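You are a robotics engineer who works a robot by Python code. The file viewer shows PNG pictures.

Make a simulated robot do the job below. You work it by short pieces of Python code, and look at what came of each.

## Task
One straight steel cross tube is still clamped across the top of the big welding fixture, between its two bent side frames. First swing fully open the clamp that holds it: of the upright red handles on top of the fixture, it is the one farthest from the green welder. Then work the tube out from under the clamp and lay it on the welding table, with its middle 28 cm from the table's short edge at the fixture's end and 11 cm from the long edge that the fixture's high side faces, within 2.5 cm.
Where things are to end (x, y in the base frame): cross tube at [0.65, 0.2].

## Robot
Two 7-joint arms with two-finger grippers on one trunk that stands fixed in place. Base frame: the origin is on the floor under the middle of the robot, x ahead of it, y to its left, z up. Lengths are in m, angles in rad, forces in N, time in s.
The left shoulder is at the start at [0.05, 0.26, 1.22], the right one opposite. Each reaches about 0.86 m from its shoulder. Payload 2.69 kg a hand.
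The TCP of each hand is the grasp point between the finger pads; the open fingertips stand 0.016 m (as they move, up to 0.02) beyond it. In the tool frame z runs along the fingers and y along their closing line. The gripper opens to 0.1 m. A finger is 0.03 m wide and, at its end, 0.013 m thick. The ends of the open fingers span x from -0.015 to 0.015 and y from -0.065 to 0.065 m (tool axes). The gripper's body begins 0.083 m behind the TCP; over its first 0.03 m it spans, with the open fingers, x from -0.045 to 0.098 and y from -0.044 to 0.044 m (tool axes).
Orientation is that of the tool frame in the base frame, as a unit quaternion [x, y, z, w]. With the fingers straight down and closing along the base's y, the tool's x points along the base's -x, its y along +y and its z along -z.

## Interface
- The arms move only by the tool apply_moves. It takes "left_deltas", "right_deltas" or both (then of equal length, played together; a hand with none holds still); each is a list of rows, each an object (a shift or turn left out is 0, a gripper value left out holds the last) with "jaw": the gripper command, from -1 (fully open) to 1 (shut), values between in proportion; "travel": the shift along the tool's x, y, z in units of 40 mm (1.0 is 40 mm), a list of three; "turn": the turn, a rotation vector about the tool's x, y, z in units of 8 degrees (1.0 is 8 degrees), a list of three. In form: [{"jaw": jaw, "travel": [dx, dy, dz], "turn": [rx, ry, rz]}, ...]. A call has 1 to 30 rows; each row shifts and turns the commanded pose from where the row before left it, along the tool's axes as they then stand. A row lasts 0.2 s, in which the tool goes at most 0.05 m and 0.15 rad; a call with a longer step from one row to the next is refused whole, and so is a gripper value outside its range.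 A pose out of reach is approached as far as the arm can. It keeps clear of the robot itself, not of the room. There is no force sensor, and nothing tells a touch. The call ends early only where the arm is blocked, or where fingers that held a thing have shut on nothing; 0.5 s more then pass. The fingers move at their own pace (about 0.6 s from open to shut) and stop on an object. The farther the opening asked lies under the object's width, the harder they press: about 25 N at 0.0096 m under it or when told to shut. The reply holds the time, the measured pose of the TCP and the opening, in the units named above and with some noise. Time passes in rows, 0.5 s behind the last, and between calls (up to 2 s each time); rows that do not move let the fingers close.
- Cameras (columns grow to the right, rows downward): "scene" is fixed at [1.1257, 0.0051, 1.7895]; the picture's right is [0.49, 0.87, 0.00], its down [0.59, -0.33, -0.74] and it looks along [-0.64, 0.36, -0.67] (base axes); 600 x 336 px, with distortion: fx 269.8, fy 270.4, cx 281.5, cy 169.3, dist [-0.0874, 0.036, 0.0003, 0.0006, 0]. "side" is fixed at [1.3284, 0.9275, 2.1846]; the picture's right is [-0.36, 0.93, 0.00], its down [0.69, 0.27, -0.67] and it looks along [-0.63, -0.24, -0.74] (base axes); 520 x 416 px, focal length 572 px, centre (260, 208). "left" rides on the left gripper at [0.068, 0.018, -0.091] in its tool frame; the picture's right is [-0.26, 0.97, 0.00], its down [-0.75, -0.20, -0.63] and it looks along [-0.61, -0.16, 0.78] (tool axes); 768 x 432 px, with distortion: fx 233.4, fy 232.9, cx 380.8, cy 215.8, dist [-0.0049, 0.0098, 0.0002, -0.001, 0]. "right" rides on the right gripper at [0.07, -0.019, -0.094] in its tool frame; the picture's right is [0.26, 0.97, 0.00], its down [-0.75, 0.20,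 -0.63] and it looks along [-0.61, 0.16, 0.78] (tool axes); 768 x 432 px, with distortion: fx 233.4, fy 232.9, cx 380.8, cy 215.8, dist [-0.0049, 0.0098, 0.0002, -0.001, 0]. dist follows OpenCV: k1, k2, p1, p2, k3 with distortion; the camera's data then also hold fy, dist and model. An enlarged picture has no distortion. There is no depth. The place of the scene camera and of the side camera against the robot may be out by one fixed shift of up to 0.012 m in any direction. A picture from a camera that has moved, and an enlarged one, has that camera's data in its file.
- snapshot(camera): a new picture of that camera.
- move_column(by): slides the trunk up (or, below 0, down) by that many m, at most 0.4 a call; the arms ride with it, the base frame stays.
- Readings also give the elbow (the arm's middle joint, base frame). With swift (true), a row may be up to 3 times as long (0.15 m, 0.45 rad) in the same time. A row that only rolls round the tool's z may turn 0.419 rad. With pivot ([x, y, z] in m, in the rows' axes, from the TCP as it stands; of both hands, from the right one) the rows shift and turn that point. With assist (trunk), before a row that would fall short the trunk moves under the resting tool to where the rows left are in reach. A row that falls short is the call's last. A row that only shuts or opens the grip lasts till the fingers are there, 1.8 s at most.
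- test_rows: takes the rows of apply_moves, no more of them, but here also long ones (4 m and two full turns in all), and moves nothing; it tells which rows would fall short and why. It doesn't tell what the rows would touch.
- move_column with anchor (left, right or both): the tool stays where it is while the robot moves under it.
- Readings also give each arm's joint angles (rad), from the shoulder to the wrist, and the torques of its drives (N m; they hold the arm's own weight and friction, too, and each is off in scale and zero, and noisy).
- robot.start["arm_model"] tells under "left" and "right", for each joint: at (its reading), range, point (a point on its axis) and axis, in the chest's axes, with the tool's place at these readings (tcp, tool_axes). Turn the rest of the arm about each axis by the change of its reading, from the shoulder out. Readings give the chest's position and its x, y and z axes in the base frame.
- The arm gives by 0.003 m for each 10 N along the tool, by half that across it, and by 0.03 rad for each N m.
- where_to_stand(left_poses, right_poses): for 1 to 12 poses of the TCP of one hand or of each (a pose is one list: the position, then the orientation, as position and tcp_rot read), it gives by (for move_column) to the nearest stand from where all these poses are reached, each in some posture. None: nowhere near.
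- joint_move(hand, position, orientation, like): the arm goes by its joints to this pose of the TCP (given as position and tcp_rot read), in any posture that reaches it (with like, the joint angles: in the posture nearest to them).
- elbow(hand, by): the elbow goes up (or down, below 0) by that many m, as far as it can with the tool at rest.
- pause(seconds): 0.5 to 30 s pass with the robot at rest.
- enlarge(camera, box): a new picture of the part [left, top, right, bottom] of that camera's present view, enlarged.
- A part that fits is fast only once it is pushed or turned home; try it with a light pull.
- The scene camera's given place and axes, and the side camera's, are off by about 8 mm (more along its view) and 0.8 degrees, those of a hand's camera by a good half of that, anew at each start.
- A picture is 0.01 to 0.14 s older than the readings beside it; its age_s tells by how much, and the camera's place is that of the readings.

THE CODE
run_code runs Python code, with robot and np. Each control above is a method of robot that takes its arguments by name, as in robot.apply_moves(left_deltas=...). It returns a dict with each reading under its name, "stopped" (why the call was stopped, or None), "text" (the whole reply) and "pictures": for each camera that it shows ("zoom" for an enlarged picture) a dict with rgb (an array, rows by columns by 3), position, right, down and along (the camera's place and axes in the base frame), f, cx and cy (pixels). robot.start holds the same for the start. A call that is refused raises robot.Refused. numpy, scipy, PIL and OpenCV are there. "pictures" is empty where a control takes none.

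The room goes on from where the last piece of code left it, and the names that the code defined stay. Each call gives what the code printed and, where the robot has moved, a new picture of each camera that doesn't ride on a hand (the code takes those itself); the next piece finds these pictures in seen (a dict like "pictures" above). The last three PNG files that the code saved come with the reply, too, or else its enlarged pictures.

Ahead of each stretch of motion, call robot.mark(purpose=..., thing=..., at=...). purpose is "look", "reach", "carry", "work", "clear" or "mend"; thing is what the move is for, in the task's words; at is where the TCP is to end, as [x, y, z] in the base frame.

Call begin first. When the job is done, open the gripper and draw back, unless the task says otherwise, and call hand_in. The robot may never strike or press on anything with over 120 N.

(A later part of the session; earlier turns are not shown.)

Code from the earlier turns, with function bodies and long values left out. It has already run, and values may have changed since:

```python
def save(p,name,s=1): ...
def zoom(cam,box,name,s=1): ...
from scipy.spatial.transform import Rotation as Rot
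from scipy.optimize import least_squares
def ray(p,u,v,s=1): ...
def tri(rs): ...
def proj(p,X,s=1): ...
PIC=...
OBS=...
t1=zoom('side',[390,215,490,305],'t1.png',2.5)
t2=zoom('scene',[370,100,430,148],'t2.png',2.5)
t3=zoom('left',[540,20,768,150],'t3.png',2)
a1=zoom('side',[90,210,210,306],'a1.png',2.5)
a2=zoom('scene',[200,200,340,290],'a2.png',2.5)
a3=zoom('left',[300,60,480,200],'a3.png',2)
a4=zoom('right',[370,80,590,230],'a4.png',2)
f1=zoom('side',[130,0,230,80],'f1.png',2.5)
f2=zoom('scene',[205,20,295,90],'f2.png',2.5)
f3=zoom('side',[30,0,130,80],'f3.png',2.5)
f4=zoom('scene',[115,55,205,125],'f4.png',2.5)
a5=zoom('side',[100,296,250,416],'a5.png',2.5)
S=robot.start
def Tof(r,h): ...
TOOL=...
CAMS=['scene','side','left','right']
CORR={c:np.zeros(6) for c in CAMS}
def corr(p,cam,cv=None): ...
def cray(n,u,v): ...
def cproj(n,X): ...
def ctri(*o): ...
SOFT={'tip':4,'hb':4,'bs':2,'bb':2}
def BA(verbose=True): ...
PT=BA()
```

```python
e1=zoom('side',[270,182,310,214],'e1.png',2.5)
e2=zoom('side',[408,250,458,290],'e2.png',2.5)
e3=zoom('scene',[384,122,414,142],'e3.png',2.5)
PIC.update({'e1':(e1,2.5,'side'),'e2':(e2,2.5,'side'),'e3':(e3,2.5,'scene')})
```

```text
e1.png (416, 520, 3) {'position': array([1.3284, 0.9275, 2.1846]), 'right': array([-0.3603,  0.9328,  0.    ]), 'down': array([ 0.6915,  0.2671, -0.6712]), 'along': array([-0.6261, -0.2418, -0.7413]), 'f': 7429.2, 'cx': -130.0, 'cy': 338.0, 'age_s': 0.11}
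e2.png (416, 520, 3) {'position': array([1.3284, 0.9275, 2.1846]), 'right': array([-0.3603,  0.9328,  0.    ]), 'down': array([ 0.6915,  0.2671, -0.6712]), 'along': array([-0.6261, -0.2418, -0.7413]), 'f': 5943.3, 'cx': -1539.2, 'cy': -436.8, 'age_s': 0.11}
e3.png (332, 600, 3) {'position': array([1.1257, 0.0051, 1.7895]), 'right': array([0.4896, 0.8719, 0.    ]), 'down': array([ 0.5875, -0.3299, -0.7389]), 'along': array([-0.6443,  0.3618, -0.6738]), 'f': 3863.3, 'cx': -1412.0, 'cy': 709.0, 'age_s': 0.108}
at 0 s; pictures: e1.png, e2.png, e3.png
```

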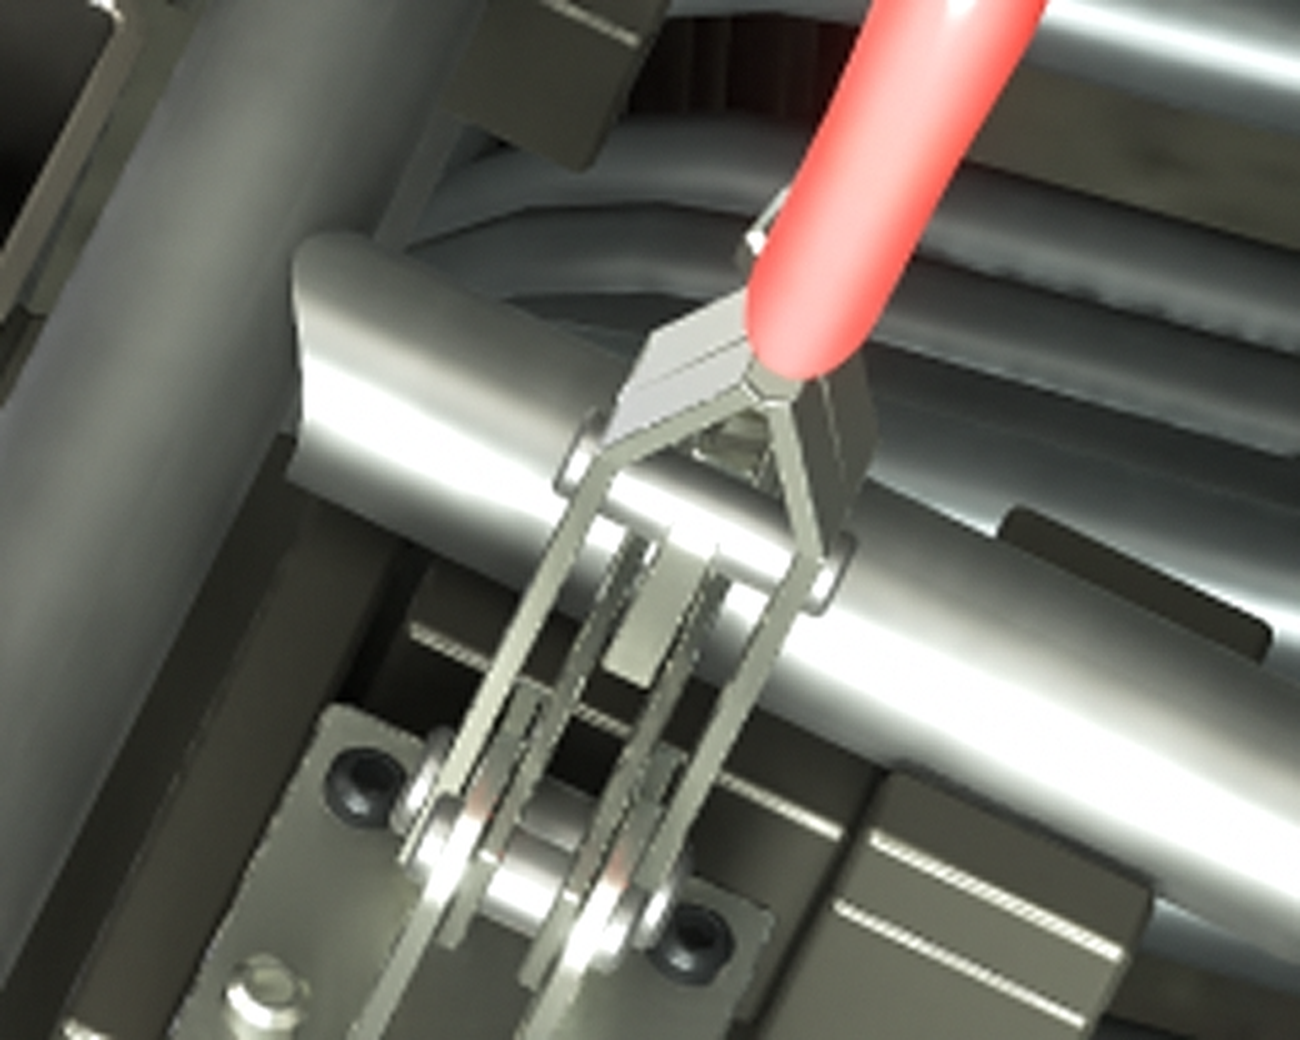

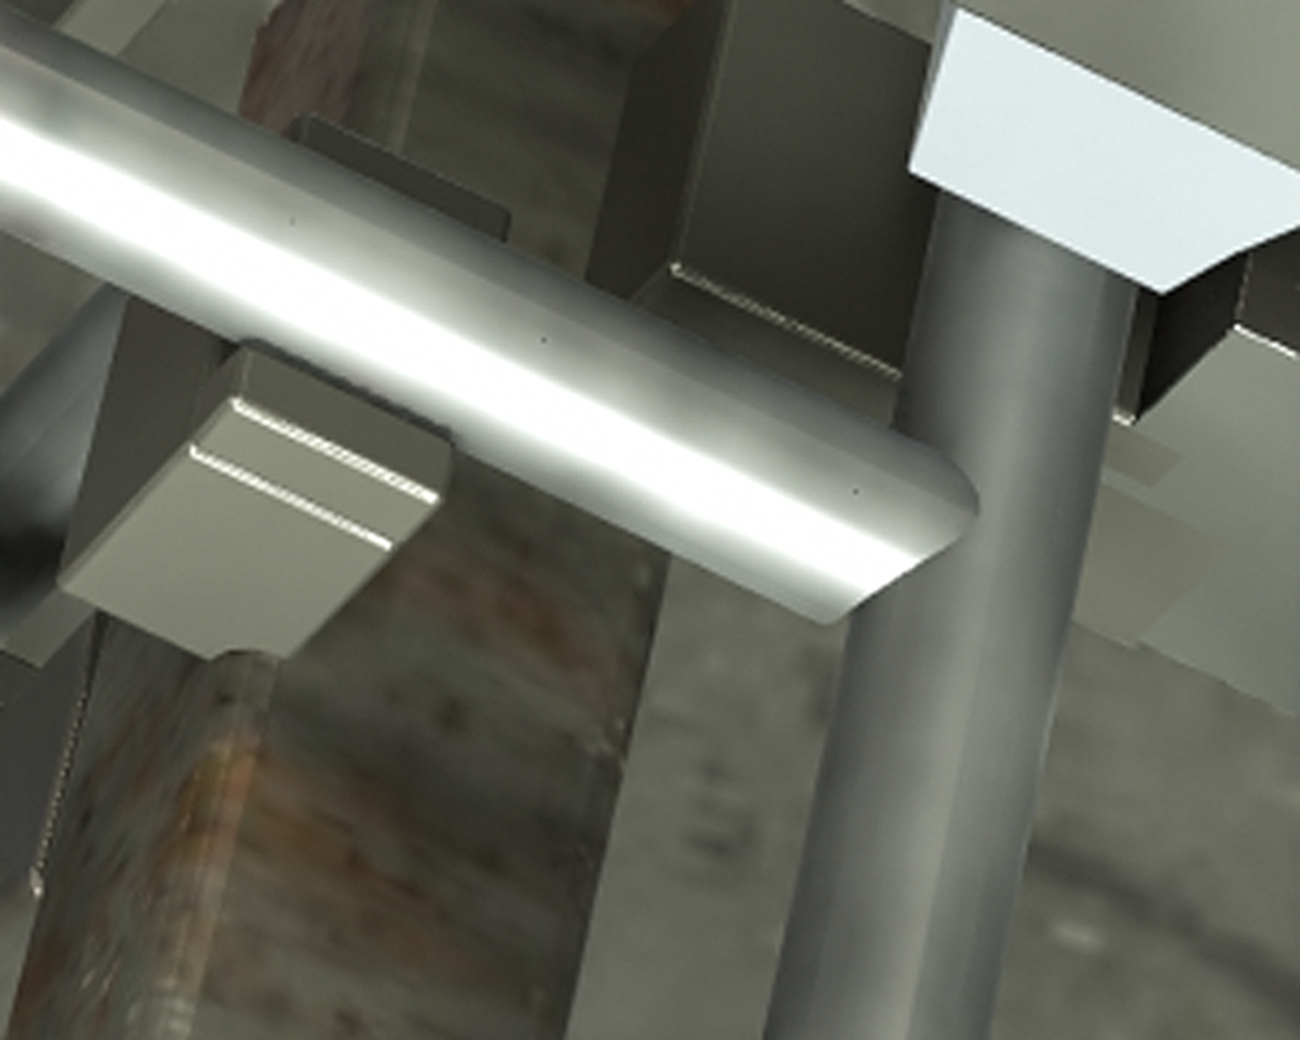

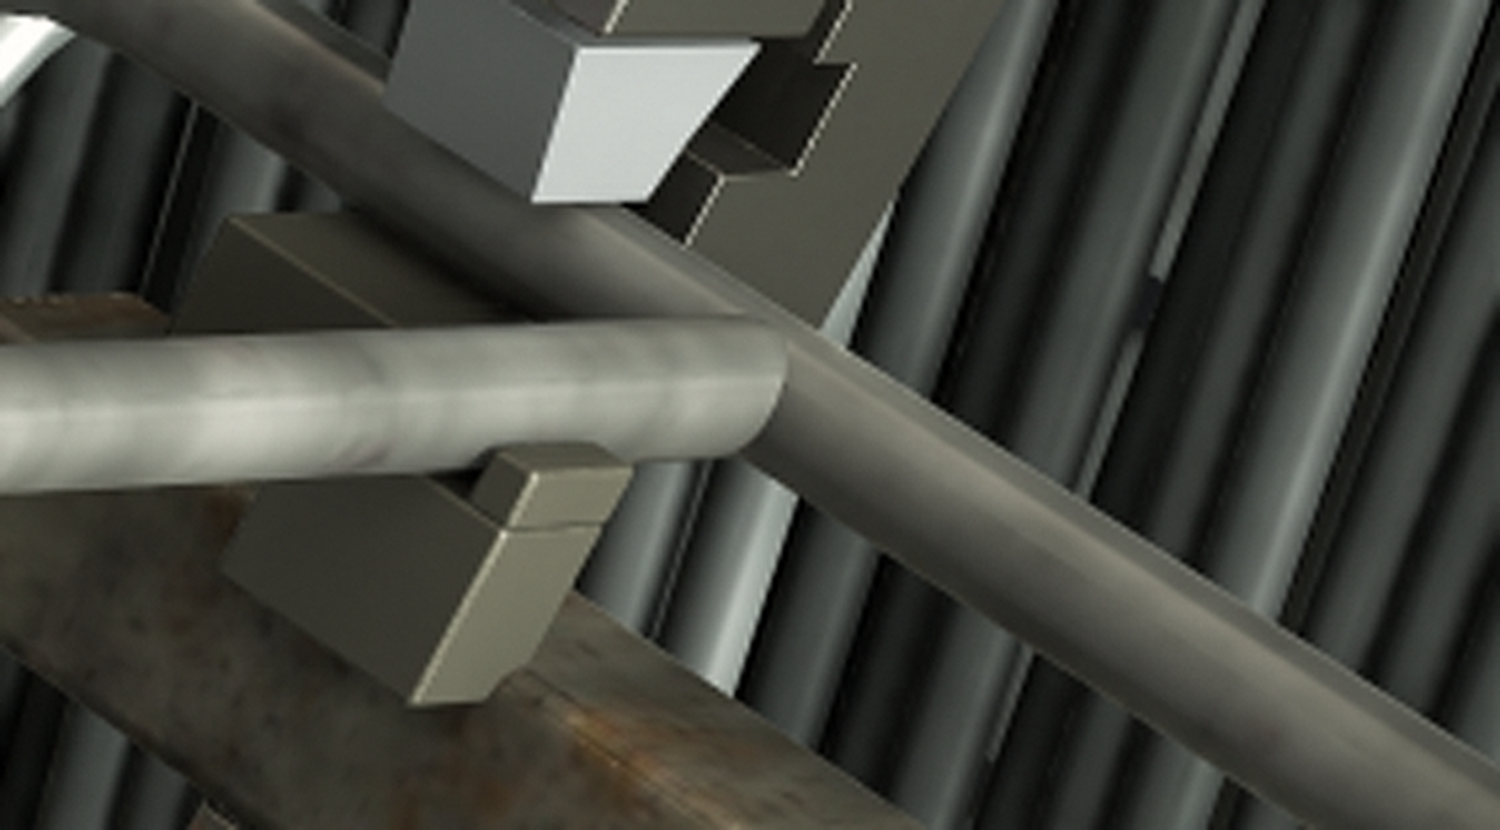

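```python
def fitcyl(obs,p0,d0,r0=0.0125):
    d0=np.array(d0,float); d0/=np.linalg.norm(d0); e=np.linalg.svd(d0[None])[2][1:]
    rs=[cray(*o) for o in obs]
    def res(x):
        P=p0+x[:2]@e; D=d0+x[2:4]@e; D/=np.linalg.norm(D); out=[]
        for o,d in rs:
            m=np.cross(d,D); m/=np.linalg.norm(m); out.append(abs((o-P)@m)-x[4])
        return np.array(out)*1000
    s=least_squares(res,[0,0,0,0,r0]); x=s.x; D=d0+x[2:4]@e
    return p0+x[:2]@e,D/np.linalg.norm(D),x[4],s.fun
tube=fitcyl([('e1',450,275),('e1',940,508),('e1',400,535),('e1',1250,935),('e2',150,66),('e2',800,379),('e2',60,264),('e2',750,588),
('e3',100,341),('e3',600,319),('e3',100,489),('e3',680,460),('c2',460,476),('c2',760,464),('c2',800,537),('c2',520,550)],np.array([0.443,0.85,1.105]),[0,0.966,-0.259])
print(tube)
fr1=fitcyl([('c2',350,436),('c2',600,640),('c2',300,509),('c2',500,670),('z3',410,210),('z3',505,228),('z3',240,820),('z3',320,820),('c1',300,285),('c1',30,820),('c1',100,1025),('c1',340,535)],np.array([0.5,0.62,1.165]),[1,0,0]);print(fr1)
fr2=fitcyl([('e2',925,250),('e2',1120,380),('e2',775,980),('e2',1005,960),('e3',900,378),('e3',1400,700),('e3',850,530),('e3',1200,768)],np.array([0.5,1.05,1.045]),[1,0,0]);print(fr2)
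th=np.radians(15); U=np.array([0,np.cos(th),-np.sin(th)]); N=np.array([0,np.sin(th),np.cos(th)]); EX=np.array([1.,0,0]); F=np.array([EX,U,N])
for k in ['A','B','C','tip','hb','bs','bb','sp','tbar','blk1','blk2','tb2','k1','k2','k3','k4']: print(k,F@PT[k])
for k,o in {'lip1':[('e2',233,402),('e3',533,473)],'lip2':[('e2',440,499),('e3',632,467)],'lipb':[('e2',190,450),('e3',505,529)],'lipin':[('e2',245,343),('e3',497,450)],
 'head':[('z1',617,217),('c2',446,111)],'head2':[('z1',494,160),('c2',303,110)],'hb2':[('z2',920,483),('side',0,0)][:1]+[('z2',920,483)]}.items():
    if k=='hb2': continue
    X,e=ctri(*o); print(k,F@X,e)
g1=zoom('side',[205,200,325,296],'g1.png',2.5)
g2=zoom('scene',[335,125,425,185],'g2.png',2.5)
g3=zoom('scene',[380,140,560,330],'g3.png',2.5)
PIC.update({'g1':(g1,2.5,'side'),'g2':(g2,2.5,'scene'),'g3':(g3,2.5,'scene')})
```

```text
(array([0.4412, 0.8497, 1.1038]), array([ 0.0004,  0.9637, -0.2671]), np.float64(0.009503532445456545), array([-0.168 , -0.0334,  0.1315, -0.4097,  0.345 ,  0.2415,  0.6388,
        0.0345, -0.0475,  0.1704, -0.0897,  0.1727, -0.2232, -0.2859,
       -0.0035, -0.4735]))
(array([0.5   , 0.6227, 1.1693]), array([1.    , 0.0031, 0.0036]), np.float64(0.009899252327160027), array([ 0.4538,  0.2536,  0.2188, -0.9115, -0.0765, -1.1128,  0.2953,
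       -0.2   ,  0.1259,  0.2968,  0.2454,  0.4112]))
(array([0.5   , 1.0535, 1.0478]), array([ 1.    ,  0.0023, -0.0077]), np.float64(0.009737815829815661), array([-0.1856, -0.187 , -0.3162, -0.3117,  0.0965,  0.4058, -0.0042,
        0.5024]))
A [0.4818 0.3281 1.2969]
B [0.4836 0.3288 1.3393]
C [0.5014 0.3308 1.3152]
tip [0.4815 0.3395 1.4115]
hb [0.484  0.339  1.3635]
bs [0.5008 0.3249 1.2909]
bb [0.4792 0.3251 1.291 ]
sp [0.4432 0.3391 1.3355]
tbar [0.3882 0.2899 1.3851]
blk1 [0.3931 0.2451 1.3638]
blk2 [0.3838 0.2525 1.3694]
tb2 [0.4106 0.757  1.3804]
k1 [0.4114 0.7199 1.3638]
k2 [0.4082 0.7555 1.2944]
k3 [0.4084 0.7295 1.2945]
k4 [0.3775 0.7197 1.364 ]
lip1 [0.459  0.6765 1.2837] [0.3, 0.3]
lip2 [0.4592 0.6971 1.2839] [0.2, 0.2]
lipb [0.4594 0.6764 1.2754] [0.4, 0.4]
lipin [0.4526 0.6763 1.2839] [0.1, 0.1]
head [0.3893 0.3287 1.3679] [0.2, 0.2]
head2 [0.3901 0.2826 1.3683] [0.2, 0.2]
g1.png (416, 520, 3) {'position': array([1.3284, 0.9275, 2.1846]), 'right': array([-0.3603,  0.9328,  0.    ]), 'down': array([ 0.6915,  0.2671, -0.6712]), 'along': array([-0.6261, -0.2418, -0.7413]), 'f': 2476.4, 'cx': 238.3, 'cy': 34.7, 'age_s': 0.11}
g2.png (332, 600, 3) {'position': array([1.1257, 0.0051, 1.7895]), 'right': array([0.4896, 0.8719, 0.    ]), 'down': array([ 0.5875, -0.3299, -0.7389]), 'along': array([-0.6443,  0.3618, -0.6738]), 'f': 1462.1, 'cx': -243.9, 'cy': 245.3, 'age_s': 0.108}
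g3.png (332, 600, 3) {'position': array([1.1257, 0.0051, 1.7895]), 'right': array([0.4896, 0.8719, 0.    ]), 'down': array([ 0.5875, -0.3299, -0.7389]), 'along': array([-0.6443,  0.3618, -0.6738]), 'f': 449.0, 'cx': 42.0, 'cy': 51.4, 'age_s': 0.108}
at 0 s; pictures: g1.png, g2.png, g3.png
```

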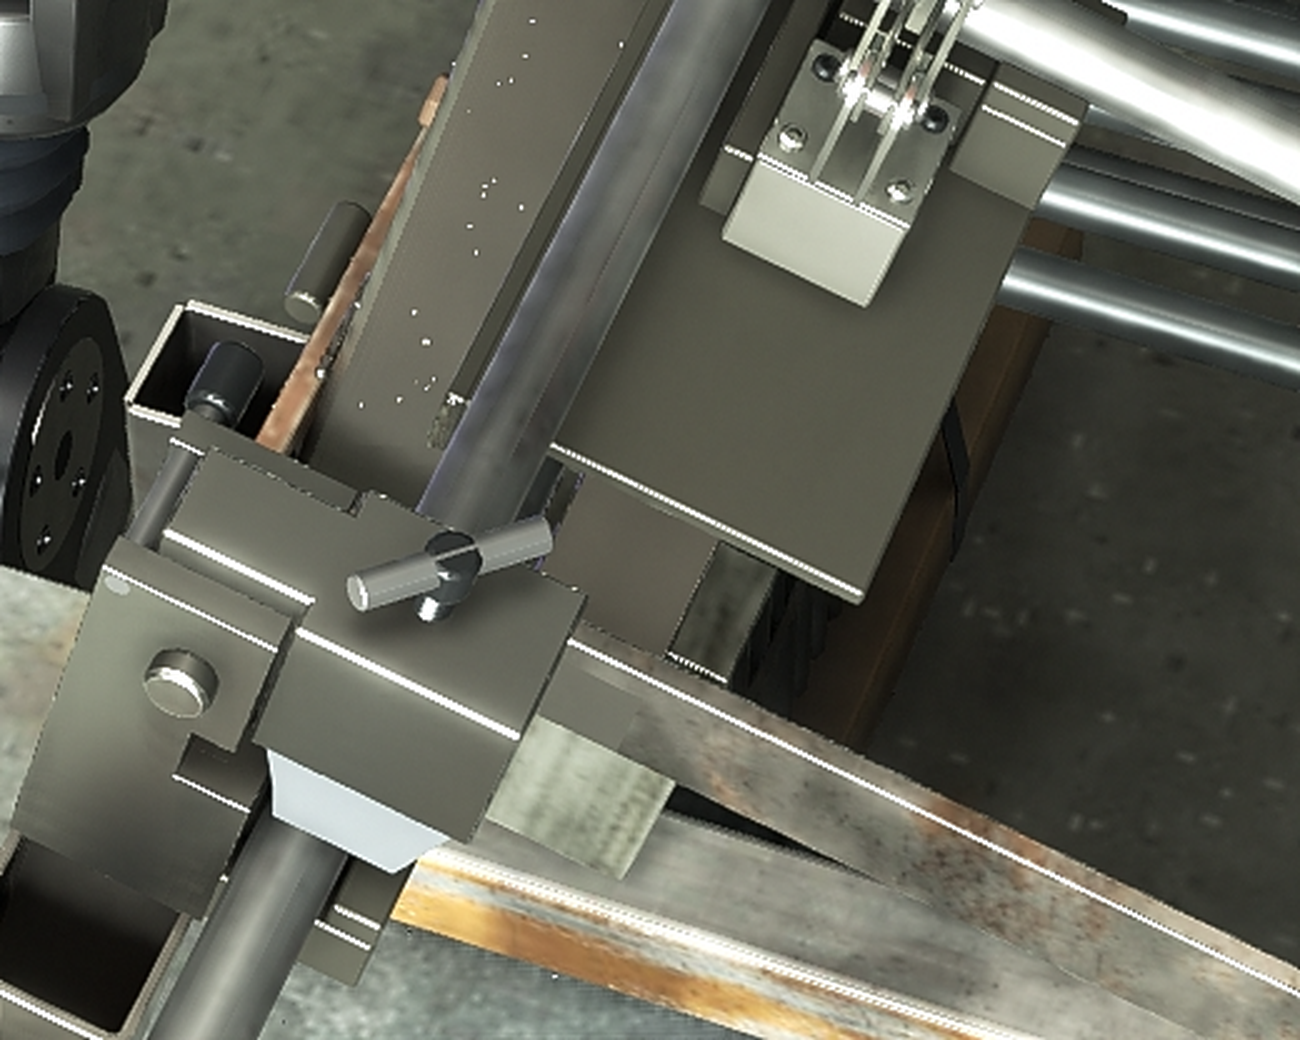

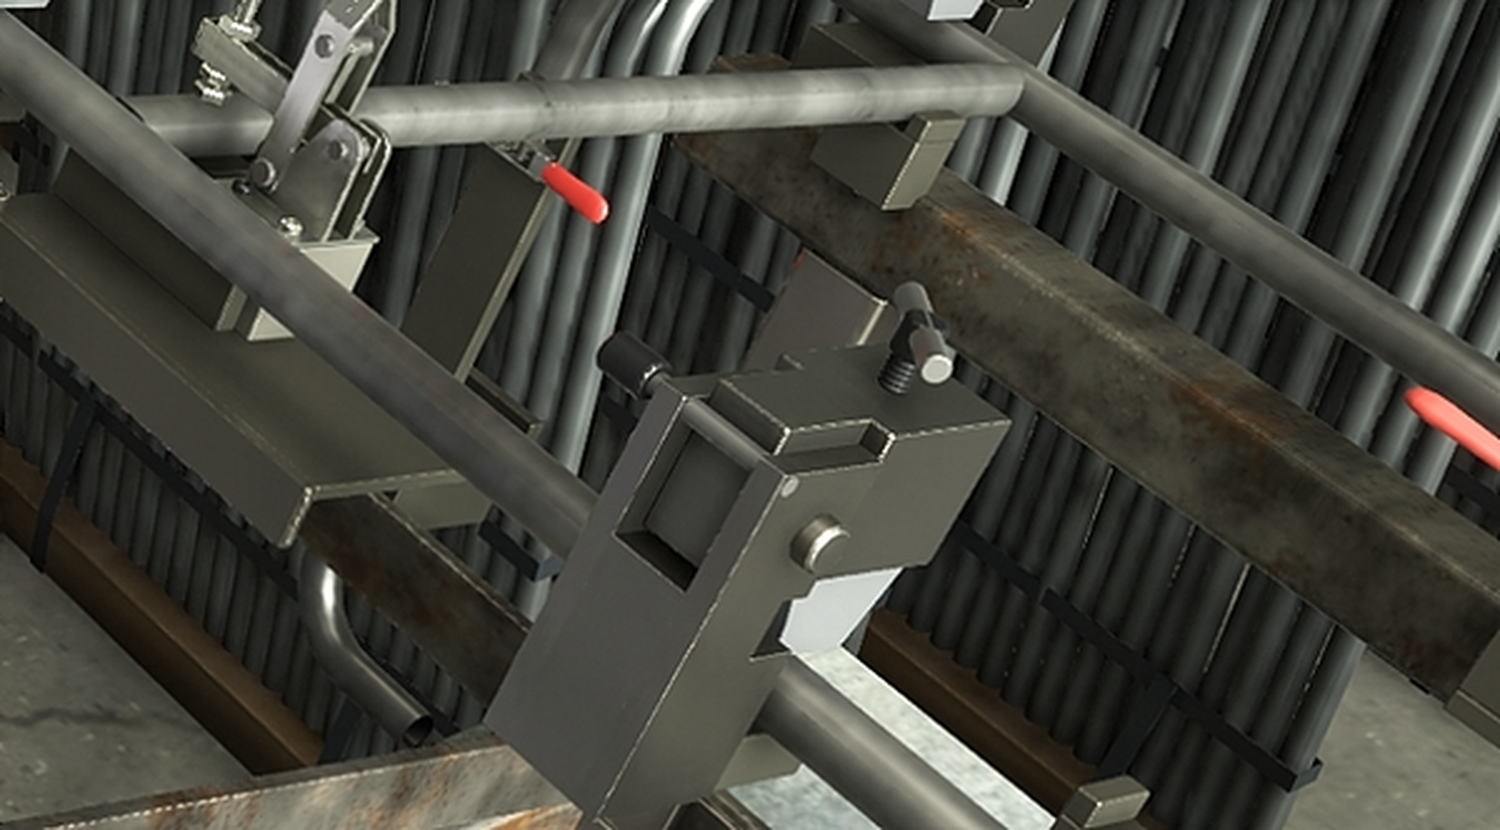

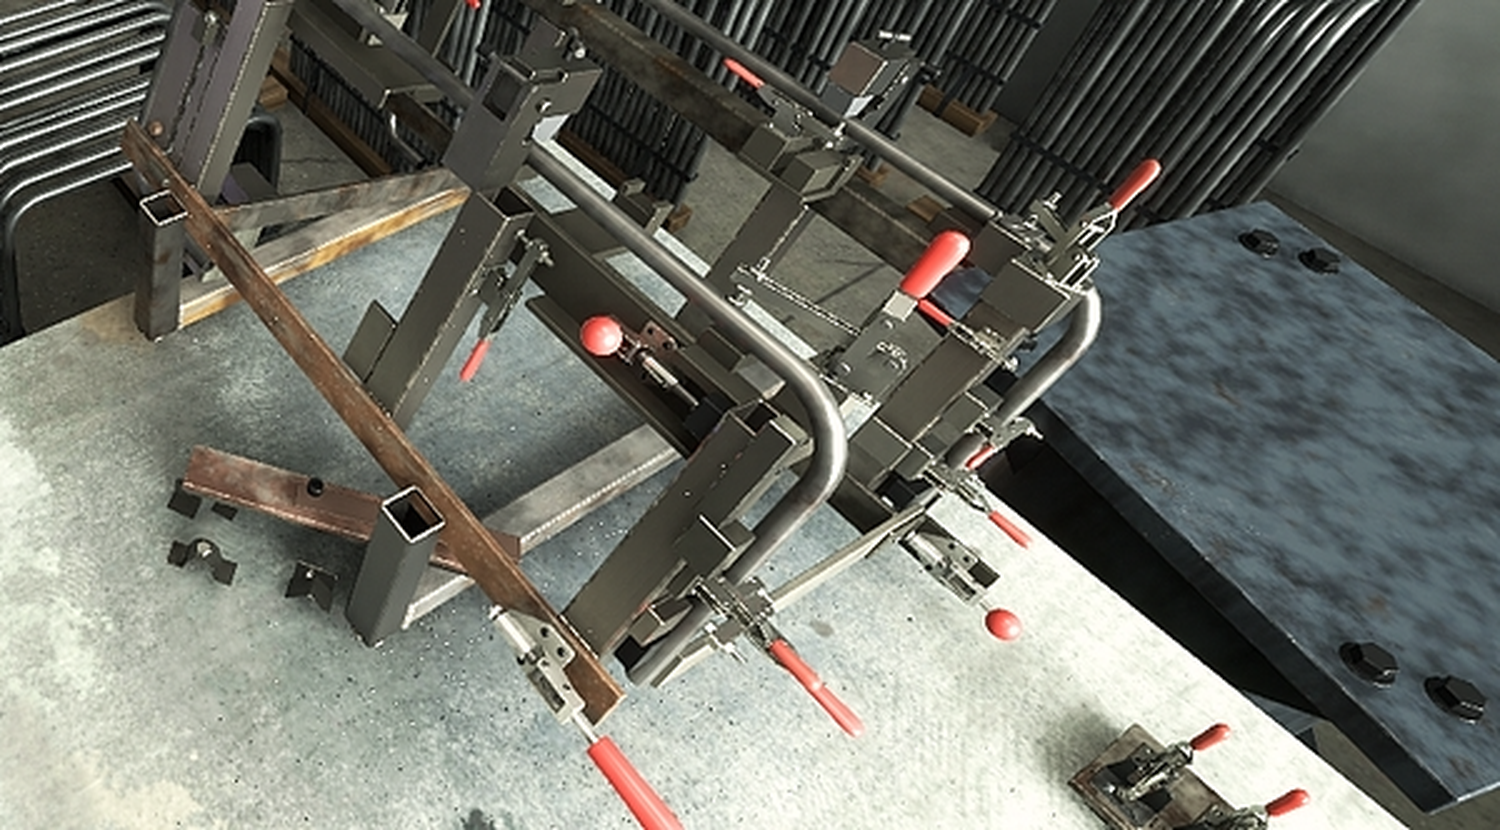

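```python
for k,o in {'b2head':[('g1',518,738),('g2',1008,421)],'b2tb':[('g1',358,594),('g2',937,369)],'b2c':[('g1',104,568),('g2',783,476)],'b2back':[('g1',586,593)],'plate':[('g1',861,597)]}.items():
    if len(o)>1:
        X,e=ctri(*o); print(k,F@X,e)
def onplane(n,u,v,axis,val):
    o,d=cray(n,u,v); t=(val-o@axis)/(d@axis); return o+t*d
print('b2back',F@onplane('g1',586,593,N,1.368),'pin',F@onplane('g1',236,345,N,1.362),'tb',F@onplane('g1',548,530,N,1.385),'tb1 back',F@onplane('z1',630,110,N,1.385))
for uv in [(1000,540),(960,606),(1130,634),(1075,705),(1197,712),(1170,733),(828,157),(895,198),(722,165),(770,140)]:
    print(uv,F@onplane('c3',*uv,U,0.339))
for uv in [(690,235),(772,262),(625,385),(690,405)]: print(uv,F@onplane('c1',*uv,EX,0.483))
print('tube',F@tube[0],F@tube[1],'fr1',F@fr1[0],'fr2',F@fr2[0])
print('ends',F@onplane('e1',293,275,N,1.297),F@onplane('e1',290,482,N,1.282),F@onplane('e2',978,500,N,1.2935),F@onplane('e2',828,624,N,1.278))
AM=S['arm_model']['left']; CH=np.array(S['chest position'])
def fk(q,am=AM,ch=None):
    ch=CH if ch is None else ch
    R=np.eye(3); t=np.zeros(3); pts=[]
    for i in range(7):
        p=np.array(am['point'][i]); a=np.array(am['axis'][i]); pts.append(R@p+t+ch)
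        Ri=Rot.from_rotvec(a/np.linalg.norm(a)*(q[i]-am['at'][i])).as_matrix()
        t=R@(p-Ri@p)+t; R=R@Ri
    return R@np.array(am['tcp'])+t+ch,R@np.array(am['tool_axes']).T,np.array(pts)
LO,HI=np.array(AM['range']).T
def ik(P,R,q0,ch=None,w=0.003):
    def res(q):
        p,r,_=fk(q,ch=ch); return np.concatenate([(p-P),0.2*Rot.from_matrix(r.T@R).as_rotvec(),w*(q-q0)])
    s=least_squares(res,np.clip(q0,LO+0.011,HI-0.011),bounds=(LO+0.01,HI-0.01)); return s.x,np.linalg.norm(s.fun[:6])
pp=np.array(AM['point']); print(np.linalg.norm(pp[3]-pp[1]),np.linalg.norm(pp[5]-pp[3]))
h1=zoom('left',[0,130,200,432],'h1.png',2)
```

```text
b2head [0.7187 0.328  1.3691] [0.0, 0.0]
b2tb [0.7165 0.2904 1.3861] [0.1, 0.1]
b2c [0.7212 0.2453 1.3642] [0.0, 0.0]
b2back [0.6825 0.3278 1.368 ] pin [0.6617 0.2469 1.362 ] tb [0.6849 0.3165 1.385 ] tb1 back [0.3571 0.3169 1.385 ]
(1000, 540) [0.4753 0.339  1.3765]
(960, 606) [0.4904 0.339  1.3831]
(1130, 634) [0.4743 0.339  1.3968]
(1075, 705) [0.4914 0.339  1.4033]
(1197, 712) [0.4782 0.339  1.4106]
(1170, 733) [0.4843 0.339  1.412 ]
(828, 157) [0.4348 0.339  1.3096]
(895, 198) [0.4339 0.339  1.3211]
(722, 165) [0.4485 0.339  1.3015]
(770, 140) [0.4387 0.339  1.3021]
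(690, 235) [0.483  0.3346 1.3976]
(772, 262) [0.483  0.3455 1.3996]
(625, 385) [0.483  0.3354 1.366 ]
(690, 405) [0.483  0.3441 1.3679]
tube [0.4412 0.535  1.2861] [ 0.0004  1.     -0.0086] fr1 [0.5    0.2989 1.2906] fr2 [0.5    0.7464 1.2848]
ends [0.4431 0.3044 1.297 ] [0.4486 0.3107 1.282 ] [0.4402 0.7423 1.2935] [0.4482 0.737  1.278 ]
0.33056699774780907 0.32063095608502934
h1.png (435, 768, 3) {'position': array([0.2378, 0.3422, 1.5199]), 'right': array([ 0.2587,  0.9659, -0.0002]), 'down': array([ 0.7499, -0.2007,  0.6304]), 'along': array([ 0.6089, -0.1632, -0.7762]), 'f': 339.6, 'cx': 559.3, 'cy': 124.6, 'age_s': 0.106}
at 0 s; pictures: h1.png
```

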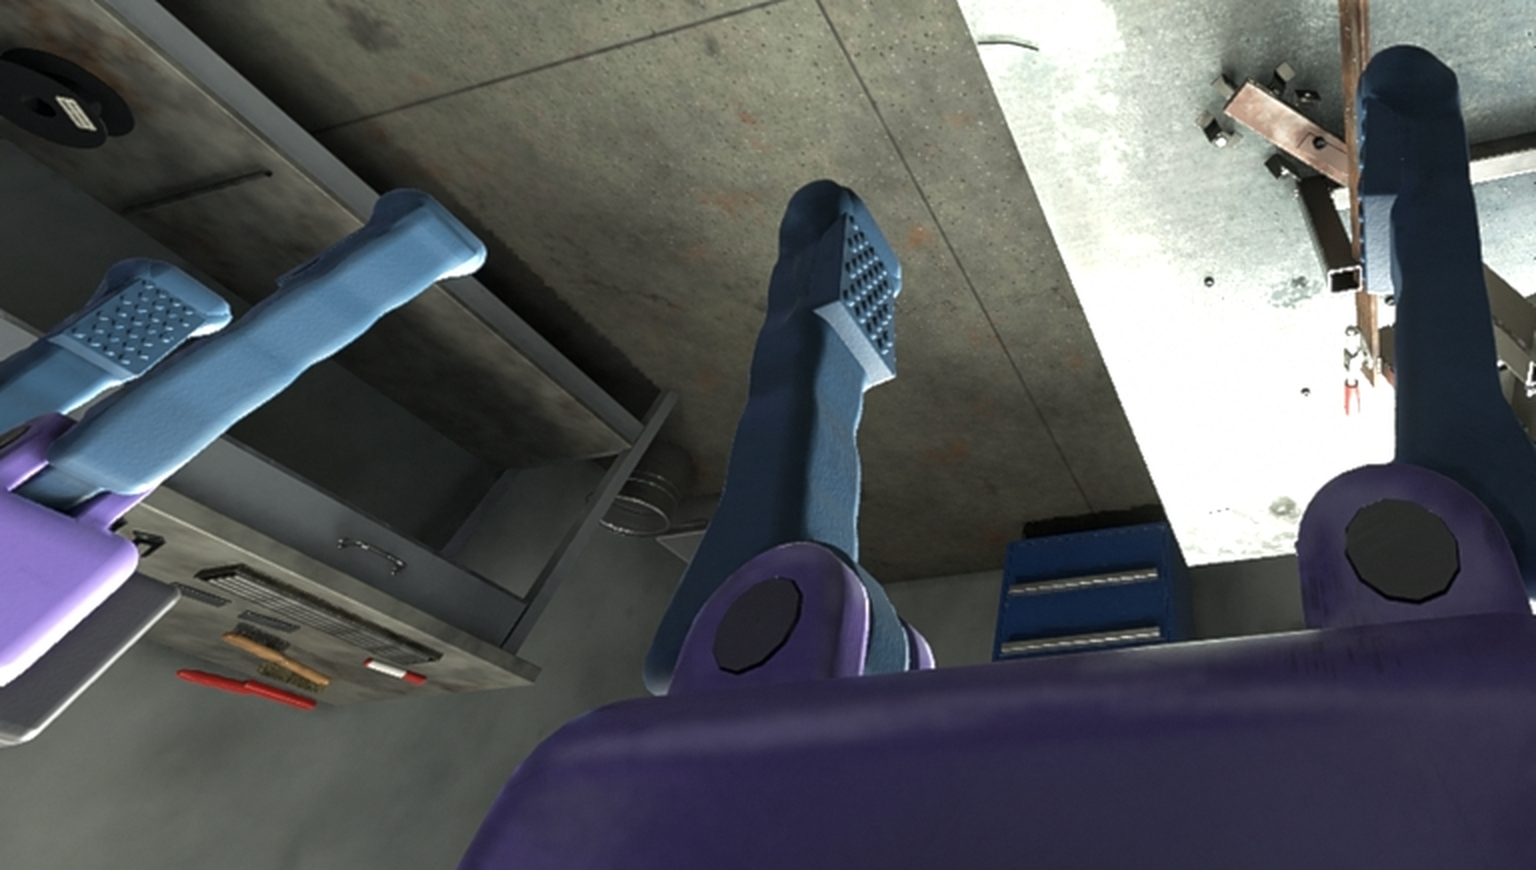

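```python
def grid(x,y,z,n=(5,5,4)): return np.array(np.meshgrid(np.linspace(*x,n[0]),np.linspace(*y,n[1]),np.linspace(*z,n[2]))).reshape(3,-1).T
def fingers(w):
    a=np.arcsin((w/2-0.032)/0.0745)-np.arcsin(0.018/0.0745)
    pts=[]
    for t in np.linspace(0,1,10):
        for y0,y1 in [(0.030,0.052),(0.048,0.065)]:
            y=y0+(y1-y0)*t-0.032; z=0.0883*t
            y,z=y*np.cos(a)+z*np.sin(a),-y*np.sin(a)+z*np.cos(a)
            for x in(-0.015,0,0.015):
                for sg in(1,-1): pts.append([x,sg*(y+0.032),z-0.0723])
    return np.array(pts)
BODY=np.vstack([grid((-.025,.025),(-.05,.05),(-.125,-.083)),grid((-.045,-.02),(-.02,.02),(-.125,-.083)),[[.042*np.cos(a),.042*np.sin(a),z] for a in np.linspace(0,6.28,16) for z in np.linspace(-.25,-.125,8)]])
CAMB=grid((.03,.098),(-.044,.044),(-.135,-.083),(6,7,5))
OB={'blk1':[(.33,.395),(.243,.33),(1.2,1.37)],'tb1':[(.353,.392),(.286,.32),(1.36,1.391)],'blk2':[(.66,.723),(.243,.33),(1.2,1.37)],'tb2':[(.68,.72),(.286,.32),(1.36,1.391)],
'fr1':[(.27,1.0),(.289,.309),(1.28,1.301)],'cb':[(.474,.509),(.32,.358),(1.26,1.292)],'cp':[(.474,.509),(.328,.35),(1.26,1.325)],'low':[(.3,1.0),(.22,.40),(0.95,1.265)],
'blk3':[(.375,.435),(.72,.80),(1.2,1.39)],'fr2':[(.27,1.0),(.736,.756),(1.2,1.296)],'blk4':[(.66,.80),(.72,.80),(1.2,1.39)]}
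def clear(P,R,w,q=None,extra=None,ob=None,ch=None):
    parts={'fing':fingers(w)@R.T+P,'body':BODY@R.T+P,'cam':CAMB@R.T+P}
    rad={}
    if q is not None:
        pts=fk(q,ch=ch)[2]; parts['fore']=np.linspace(pts[3],pts[5],15); rad['fore']=0.05; parts['upper']=np.linspace(pts[1],pts[3],10); rad['upper']=0.06
    if extra is not None: parts['tube']=extra; rad['tube']=0.01
    out={}
    for k,X in parts.items():
        Xf=X@F.T; best=(9,'')
        for n,b in (ob or OB).items():
            b=np.array(b); d=np.maximum(b[:,0]-Xf,Xf-b[:,1]); dd=(np.linalg.norm(np.maximum(d,0),axis=1)+np.minimum(d.max(1),0)).min()-rad.get(k,0)
            if dd<best[0]: best=(dd,n)
        out[k]=(int(best[0]*1000),best[1])
    return out
PA=F.T@np.array([0.4825,0.339,1.297])
def hpose(phi,gam,eps,r=0.097,depth=0.0):
    phi,gam,eps=np.radians([phi,gam,eps])
    d=np.cos(phi)*N+np.sin(phi)*EX; t=np.cos(phi)*EX-np.sin(phi)*N
    z=np.cos(eps)*(np.cos(gam)*U+np.sin(gam)*t)-np.sin(eps)*d
    y=-np.cos(gam)*t+np.sin(gam)*U
    R=np.array([np.cross(y,z),y,z]).T
    return PA+r*d+depth*z,R
q0=np.array(S['left_joint angles'])
for sched in [[(0,15,35),(20,15,25),(40,20,12),(60,25,0),(75,40,-8),(90,55,-15)],[(0,20,45),(20,20,32),(40,20,18),(60,20,5),(75,35,-5),(90,55,-15)],[(0,10,45),(20,20,35),(40,30,20),(60,40,5),(75,45,-5),(90,55,-15)]]:
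    q=q0
    for a in sched:
        P,R=hpose(*a); q,e=ik(P,R,q); print(a,round(e,4),q.round(2),fk(q)[2][3].round(2),round(np.linalg.norm(fk(q)[2][5]-fk(q)[2][1]),3),clear(P,R,0.018,q))
    print()
```

```text
(0, 15, 35) 0.0001 [-0.26  2.23  0.13  1.36 -1.58  1.28 -1.77] [0.12 0.52 1.41] 0.53 {'fing': (41, 'tb1'), 'body': (39, 'tb1'), 'cam': (15, 'blk1'), 'fore': (107, 'blk1'), 'upper': (207, 'blk1')}
(20, 15, 25) 0.0 [-0.51  2.38  0.17  1.21 -1.57  1.31 -1.99] [0.19 0.48 1.42] 0.558 {'fing': (39, 'cp'), 'body': (71, 'tb1'), 'cam': (34, 'blk1'), 'fore': (106, 'blk1'), 'upper': (180, 'blk1')}
(40, 20, 12) 0.0 [-0.6   2.43  0.16  1.22 -1.66  1.22 -2.21] [0.21 0.47 1.42] 0.555 {'fing': (41, 'cp'), 'body': (72, 'fr1'), 'cam': (38, 'blk1'), 'fore': (96, 'blk1'), 'upper': (170, 'blk1')}
(60, 25, 0) 0.0 [-0.64  2.43  0.16  1.25 -1.7   1.11 -2.46] [0.22 0.47 1.41] 0.55 {'fing': (21, 'fr1'), 'body': (51, 'fr1'), 'cam': (27, 'low'), 'fore': (83, 'blk1'), 'upper': (161, 'blk1')}
(75, 40, -8) 0.0001 [-0.65  2.31  0.29  1.18 -1.52  1.06 -2.9 ] [0.2  0.5  1.39] 0.562 {'fing': (5, 'fr1'), 'body': (48, 'fr1'), 'cam': (25, 'fr1'), 'fore': (64, 'blk1'), 'upper': (142, 'blk1')}
(90, 55, -15) 0.0383 [-0.75  2.15  0.57  1.19 -1.57  1.18 -2.99] [0.19 0.53 1.35] 0.561 {'fing': (-4, 'fr1'), 'body': (43, 'fr1'), 'cam': (23, 'fr1'), 'fore': (37, 'blk1'), 'upper': (113, 'blk1')}

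(0, 20, 45) 0.0001 [-0.27  2.22  0.13  1.24 -1.36  1.28 -2.01] [0.12 0.52 1.41] 0.552 {'fing': (44, 'cp'), 'body': (47, 'tb1'), 'cam': (16, 'blk1'), 'fore': (116, 'blk1'), 'upper': (205, 'blk1')}
(20, 20, 32) 0.0 [-0.52  2.38  0.17  1.11 -1.39  1.3  -2.17] [0.19 0.48 1.42] 0.573 {'fing': (38, 'cp'), 'body': (75, 'tb1'), 'cam': (30, 'blk1'), 'fore': (113, 'blk1'), 'upper': (180, 'blk1')}
(40, 20, 18) 0.0 [-0.65  2.48  0.15  1.1  -1.49  1.26 -2.31] [0.22 0.46 1.42] 0.575 {'fing': (39, 'cp'), 'body': (70, 'blk2'), 'cam': (45, 'blk1'), 'fore': (106, 'blk1'), 'upper': (168, 'blk1')}
(60, 20, 5) 0.0 [-0.72  2.52  0.12  1.15 -1.59  1.18 -2.47] [0.24 0.45 1.41] 0.567 {'fing': (21, 'fr1'), 'body': (50, 'fr1'), 'cam': (26, 'low'), 'fore': (97, 'blk1'), 'upper': (162, 'blk1')}
(75, 35, -5) 0.0 [-0.68  2.4   0.21  1.16 -1.5   1.07 -2.85] [0.22 0.48 1.4 ] 0.566 {'fing': (3, 'fr1'), 'body': (48, 'fr1'), 'cam': (29, 'fr1'), 'fore': (74, 'blk1'), 'upper': (147, 'blk1')}
(90, 55, -15) 0.0383 [-0.75  2.15  0.57  1.19 -1.57  1.18 -2.99] [0.19 0.53 1.35] 0.561 {'fing': (-4, 'fr1'), 'body': (43, 'fr1'), 'cam': (23, 'fr1'), 'fore': (37, 'blk1'), 'upper': (113, 'blk1')}

(0, 10, 45) 0.0001 [-0.37  2.31  0.12  1.16 -1.3   1.34 -1.9 ] [0.15 0.5  1.42] 0.566 {'fing': (44, 'cp'), 'body': (53, 'tb1'), 'cam': (34, 'blk1'), 'fore': (123, 'blk1'), 'upper': (197, 'blk1')}
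(20, 20, 35) 0.0 [-0.55  2.4   0.17  1.05 -1.32  1.33 -2.22] [0.19 0.48 1.42] 0.583 {'fing': (37, 'cp'), 'body': (79, 'tb1'), 'cam': (35, 'blk1'), 'fore': (116, 'blk1'), 'upper': (175, 'blk1')}
(40, 30, 20) 0.0 [-0.6   2.41  0.18  1.09 -1.4   1.22 -2.48] [0.2  0.48 1.41] 0.576 {'fing': (38, 'cp'), 'body': (83, 'blk2'), 'cam': (39, 'blk1'), 'fore': (103, 'blk1'), 'upper': (167, 'blk1')}
(60, 40, 5) 0.0 [-0.63  2.36  0.23  1.11 -1.41  1.11 -2.79] [0.2  0.49 1.4 ] 0.573 {'fing': (27, 'fr1'), 'body': (68, 'fr1'), 'cam': (44, 'tb1'), 'fore': (83, 'blk1'), 'upper': (153, 'blk1')}
(75, 45, -5) 0.003 [-0.73  2.23  0.5   1.09 -1.54  1.19 -2.99] [0.2  0.51 1.36] 0.576 {'fing': (8, 'fr1'), 'body': (54, 'fr1'), 'cam': (33, 'fr1'), 'fore': (58, 'blk1'), 'upper': (120, 'blk1')}
(90, 55, -15) 0.0383 [-0.76  2.15  0.58  1.19 -1.57  1.18 -2.99] [0.19 0.53 1.35] 0.561 {'fing': (-4, 'fr1'), 'body': (43, 'fr1'), 'cam': (23, 'fr1'), 'fore': (36, 'blk1'), 'upper': (113, 'blk1')}
at 0 s; pictures: none, as the robot has not moved
```

```python
TD=tube[1].copy(); TC=tube[0]+TD*(0.523-U@tube[0]); TN=np.cross(EX,TD); print(TC,TD,TN)
def tpose(lam,kap,C=None,dz=0.006):
    C=TC if C is None else C
    lam,kap=np.radians([lam,kap])
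    z0=np.sin(lam)*EX-np.cos(lam)*TN; z=np.cos(kap)*z0+np.sin(kap)*TD
    x=-np.cos(kap)*TD+np.sin(kap)*z0
    R=Rot.from_matrix(np.array([x,np.cross(z,x),z]).T).as_matrix()
    return C-dz*z,R
qh,_=ik(*hpose(40,20,18),q0)
for lam,kap in [(30,20),(35,15),(45,15),(45,10),(55,10),(60,5),(70,0)]:
    P,R=tpose(lam,kap); q,e=ik(P,R,qh); print(lam,kap,round(e,4),q.round(2),fk(q)[2][3].round(2),round(np.linalg.norm(fk(q)[2][5]-fk(q)[2][1]),3),clear(P,R,0.05,q))
    P2=P+0.06*N; print('   lift',round(np.linalg.norm(P2-0.205*R[:,2]-[0.05,0.26,1.22]),3))
def ppose(kap,yaw=0,roll=0,z=0.726,dz=0.006):
    R=(Rot.from_euler('z',yaw,degrees=True)*Rot.from_euler('x',roll,degrees=True)*Rot.from_euler('y',-kap,degrees=True)*Rot.from_quat([0,1,0,0])).as_matrix()
    return np.array([0.651,0.196,z])-dz*R[:,2],R
for dzc in [0,-0.1,-0.2]:
  for kap in [10,15]:
    P,R=ppose(kap); ch=CH+[0,0,dzc]; q,e=ik(P,R,q0,ch=ch); pts=fk(q,ch=ch)[2]; print(dzc,kap,R[:,2],round(e,4),q.round(2),pts[3].round(2),round(np.linalg.norm(pts[5]-pts[1]),3))
def rows_from(P0,R0,poses,jaws=None):
    rows=[]
    for i,(P,R) in enumerate(poses):
        r={'travel':(R0.T@(P-P0)/0.04).tolist(),'turn':(np.degrees(Rot.from_matrix(R0.T@R).as_rotvec())/8).tolist()}
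        if jaws is not None and jaws[i] is not None: r['jaw']=float(jaws[i])
        rows.append(r); P0,R0=P,R
    return rows
P0,R0=Tof(S,'left')
Ph,Rh=hpose(0,10,45); Pt,Rt=tpose(45,12); Pp,Rp=ppose(12)
seq=[(Ph-0.06*Rh[:,2],Rh),(Ph,Rh),hpose(30,15,25),hpose(60,20,5),(np.array([0.5,0.66,1.35]),Rh),(Pt-0.08*Rt[:,2],Rt),(Pt,Rt),(Pt+0.06*N,Rt),(np.array([0.44,0.72,1.36]),ppose(12,45,20)[1]),(np.array([0.5,0.3,1.3]),Rp),(Pp+[-0.03,0,0.15],Rp),(Pp,Rp)]
r=robot.test_rows(left_deltas=rows_from(P0,R0,seq)); print(r['text'])
```

```text
[0.4412 0.8381 1.107 ] [ 0.0004  0.9637 -0.2671] [-0.      0.2671  0.9637]
30 20 0.0002 [-0.72  1.86  0.44  0.62 -0.92  1.15 -2.26] [0.13 0.57 1.28] 0.631 {'fing': (98, 'low'), 'body': (92, 'low'), 'cam': (43, 'low'), 'fore': (48, 'blk1'), 'upper': (118, 'fr1')}
   lift 0.653
35 15 0.0002 [-0.79  1.83  0.52  0.56 -0.79  1.17 -2.35] [0.13 0.58 1.27] 0.636 {'fing': (101, 'low'), 'body': (95, 'low'), 'cam': (46, 'low'), 'fore': (58, 'blk1'), 'upper': (114, 'fr1')}
   lift 0.658
45 15 0.0001 [-0.42  1.65  0.41  0.77 -1.    1.04 -2.25] [0.08 0.59 1.24] 0.617 {'fing': (96, 'low'), 'body': (87, 'low'), 'cam': (34, 'low'), 'fore': (77, 'blk1'), 'upper': (141, 'fr1')}
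   lift 0.638
45 10 0.0003 [-0.71  1.73  0.52  0.61 -0.69  1.11 -2.42] [0.1  0.58 1.26] 0.632 {'fing': (102, 'low'), 'body': (94, 'low'), 'cam': (42, 'low'), 'fore': (80, 'blk1'), 'upper': (125, 'fr1')}
   lift 0.653
55 10 0.0008 [ 0.09  1.65 -0.24  0.77 -0.6   0.94 -2.45] [0.07 0.59 1.24] 0.617 {'fing': (98, 'low'), 'body': (87, 'low'), 'cam': (28, 'low'), 'fore': (91, 'fr1'), 'upper': (154, 'fr1')}
   lift 0.634
60 5 0.0004 [-0.41  1.57  0.38  0.7  -0.6   1.02 -2.54] [0.07 0.59 1.22] 0.624 {'fing': (102, 'low'), 'body': (92, 'low'), 'cam': (29, 'low'), 'fore': (90, 'fr1'), 'upper': (146, 'fr1')}
   lift 0.641
70 0 0.0003 [ 0.11  1.37  0.3   0.64 -0.87  1.12 -2.59] [0.08 0.58 1.16] 0.629 {'fing': (107, 'low'), 'body': (98, 'low'), 'cam': (27, 'low'), 'fore': (84, 'low'), 'upper': (136, 'fr1')}
   lift 0.643
0 10 [ 0.1736  0.     -0.9848] 0.2077 [-1.14  2.56  0.41  1.72 -1.53  0.27 -2.11] [0.31 0.44 1.32] 0.454
0 15 [ 0.2588  0.     -0.9659] 0.2046 [-1.14  2.56  0.4   1.74 -1.71  0.25 -1.95] [0.31 0.44 1.32] 0.45
-0.1 10 [ 0.1736  0.     -0.9848] 0.1391 [-1.14  2.56  0.54  1.66 -1.41  0.41 -2.23] [0.31 0.43 1.22] 0.467
-0.1 15 [ 0.2588  0.     -0.9659] 0.1344 [-1.14  2.56  0.53  1.68 -1.56  0.38 -2.11] [0.31 0.43 1.22] 0.463
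-0.2 10 [ 0.1736  0.     -0.9848] 0.086 [-1.14  2.56  0.72  1.58 -1.33  0.65 -2.32] [0.31 0.43 1.12] 0.486
-0.2 15 [ 0.2588  0.     -0.9659] 0.0792 [-1.14  2.56  0.71  1.61 -1.44  0.61 -2.23] [0.31 0.43 1.12] 0.48
left hand would fall short: row 9, 11, 12 (row 9: joint 7 at its end (1 is at the shoulder); short by 0.031 m and 0.192 rad; another posture of the arm reaches the last pose; with assist the robot looks for a place from which the rows are in reach)
at 0 s; pictures: scene, side
```

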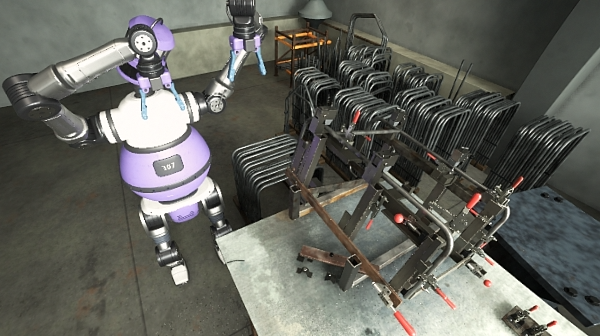

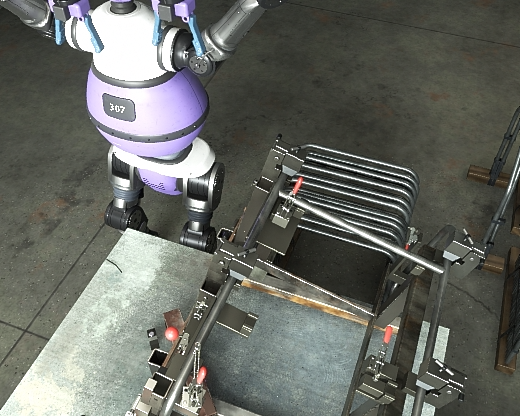

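```python
print({k:v for k,v in r.items() if k not in('pictures','text')})
def ik_el(P,R,q0,el,ch=None):
    def res(q):
        p,r,pts=fk(q,ch=ch); return np.concatenate([(p-P),0.2*Rot.from_matrix(r.T@R).as_rotvec(),0.02*(pts[3]-el),0.0003*(q-q0)])
    s=least_squares(res,np.clip(q0,LO+0.011,HI-0.011),bounds=(LO+0.01,HI-0.01)); return s.x,np.linalg.norm(s.fun[:6])
qs=np.array([1.1,0.2,-1.4,0.7,-0.8,1.0,-2.0])
for dzc in [0,-0.1]:
  for kap in [8,12]:
   for el in [[0.3,0.5,1.2],[0.3,0.5,1.05],[0.3,0.5,0.9],[0.3,0.25,0.8]]:
    P,R=ppose(kap); ch=CH+[0,0,dzc]; q,e=ik_el(P,R,qs,np.array(el)+[0,0,dzc],ch=ch); pts=fk(q,ch=ch)[2]; print(dzc,kap,round(e,4),q.round(2),pts[3].round(2),round(np.linalg.norm(pts[5]-pts[1]),3))
for lam,kap in [(45,12),(55,10),(60,8)]:
  Pt,Rt=tpose(lam,kap); Pp,Rp=ppose(kap)
  for mid in [[(np.array([0.42,0.74,1.34]),ppose(kap,90,-lam)[1]),(np.array([0.48,0.45,1.35]),ppose(kap,60,-40)[1]),(np.array([0.54,0.25,1.15]),ppose(kap,25,-15)[1])]]:
    seq=[(Ph-0.06*Rh[:,2],Rh),(Ph,Rh),hpose(30,15,25),hpose(60,20,5),(np.array([0.5,0.66,1.35]),Rh),(Pt-0.08*Rt[:,2],Rt),(Pt,Rt),(Pt+0.06*N,Rt)]+mid+[(Pp+[-0.03,0,0.15],Rp),(Pp,Rp)]
    print(mid[0][1][:,2])
    try: r=robot.test_rows(left_deltas=rows_from(P0,R0,seq)); print(lam,kap,r['text'])
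    except Exception as ex: print(ex)
```

```text
{'stopped': None, 'left hand would fall short': 'row 9, 11, 12 (row 9: joint 7 at its end (1 is at the shoulder); short by 0.031 m and 0.192 rad; another posture of the arm reaches the last pose; with assist the robot looks for a place from which the rows are in reach)'}
0 8 0.0004 [ 1.18  0.11 -1.92  0.45 -1.46  0.93 -2.74] [0.35 0.28 1.09] 0.642
0 8 0.0004 [ 1.08  0.12 -1.44  0.45 -1.91  1.03 -2.76] [0.34 0.28 1.07] 0.642
0 8 0.0004 [ 0.99  0.09 -1.03  0.45 -2.29  1.11 -2.81] [0.33 0.27 1.05] 0.642
0 8 0.0003 [ 0.9  -0.01 -0.41  0.45 -2.85  1.19 -2.94] [0.32 0.25 1.03] 0.642
0 12 0.0002 [ 1.2   0.19 -1.93  0.62 -1.57  0.84 -2.6 ] [0.35 0.3  1.1 ] 0.631
0 12 0.0002 [ 1.06  0.2  -1.45  0.62 -2.    0.99 -2.64] [0.34 0.31 1.06] 0.631
0 12 0.0003 [ 0.94  0.16 -1.03  0.62 -2.35  1.09 -2.72] [0.32 0.3  1.03] 0.631
0 12 0.0002 [ 0.82  0.03 -0.44  0.62 -2.85  1.19 -2.9 ] [0.3  0.26 1.01] 0.631
-0.1 8 0.0001 [ 1.35  0.32 -1.8   0.88 -1.63  1.1  -2.52] [0.36 0.34 1.05] 0.605
-0.1 8 0.0001 [ 1.13  0.31 -1.26  0.88 -2.07  1.31 -2.59] [0.34 0.34 0.99] 0.605
-0.1 8 0.0002 [ 0.98  0.23 -0.87  0.88 -2.4   1.44 -2.69] [0.33 0.32 0.95] 0.605
-0.1 8 0.0001 [ 0.85  0.06 -0.38  0.88 -2.85  1.55 -2.89] [0.31 0.27 0.92] 0.605
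-0.1 12 0.0001 [ 1.36  0.36 -1.81  0.98 -1.71  1.03 -2.43] [0.36 0.36 1.05] 0.592
-0.1 12 0.0001 [ 1.11  0.36 -1.27  0.98 -2.12  1.26 -2.52] [0.33 0.36 0.98] 0.592
-0.1 12 0.0001 [ 0.94  0.27 -0.87  0.98 -2.44  1.4  -2.65] [0.32 0.33 0.94] 0.592
-0.1 12 0.0001 [ 0.8   0.08 -0.41  0.98 -2.85  1.51 -2.86] [0.3  0.28 0.9 ] 0.592
[ 0.6917  0.2079 -0.6917]
45 12 every row is in reach
[ 0.8067  0.1736 -0.5649]
55 10 every row is in reach
[ 0.8576  0.1392 -0.4951]
60 8 every row is in reach
at 0 s; pictures: scene, side
```

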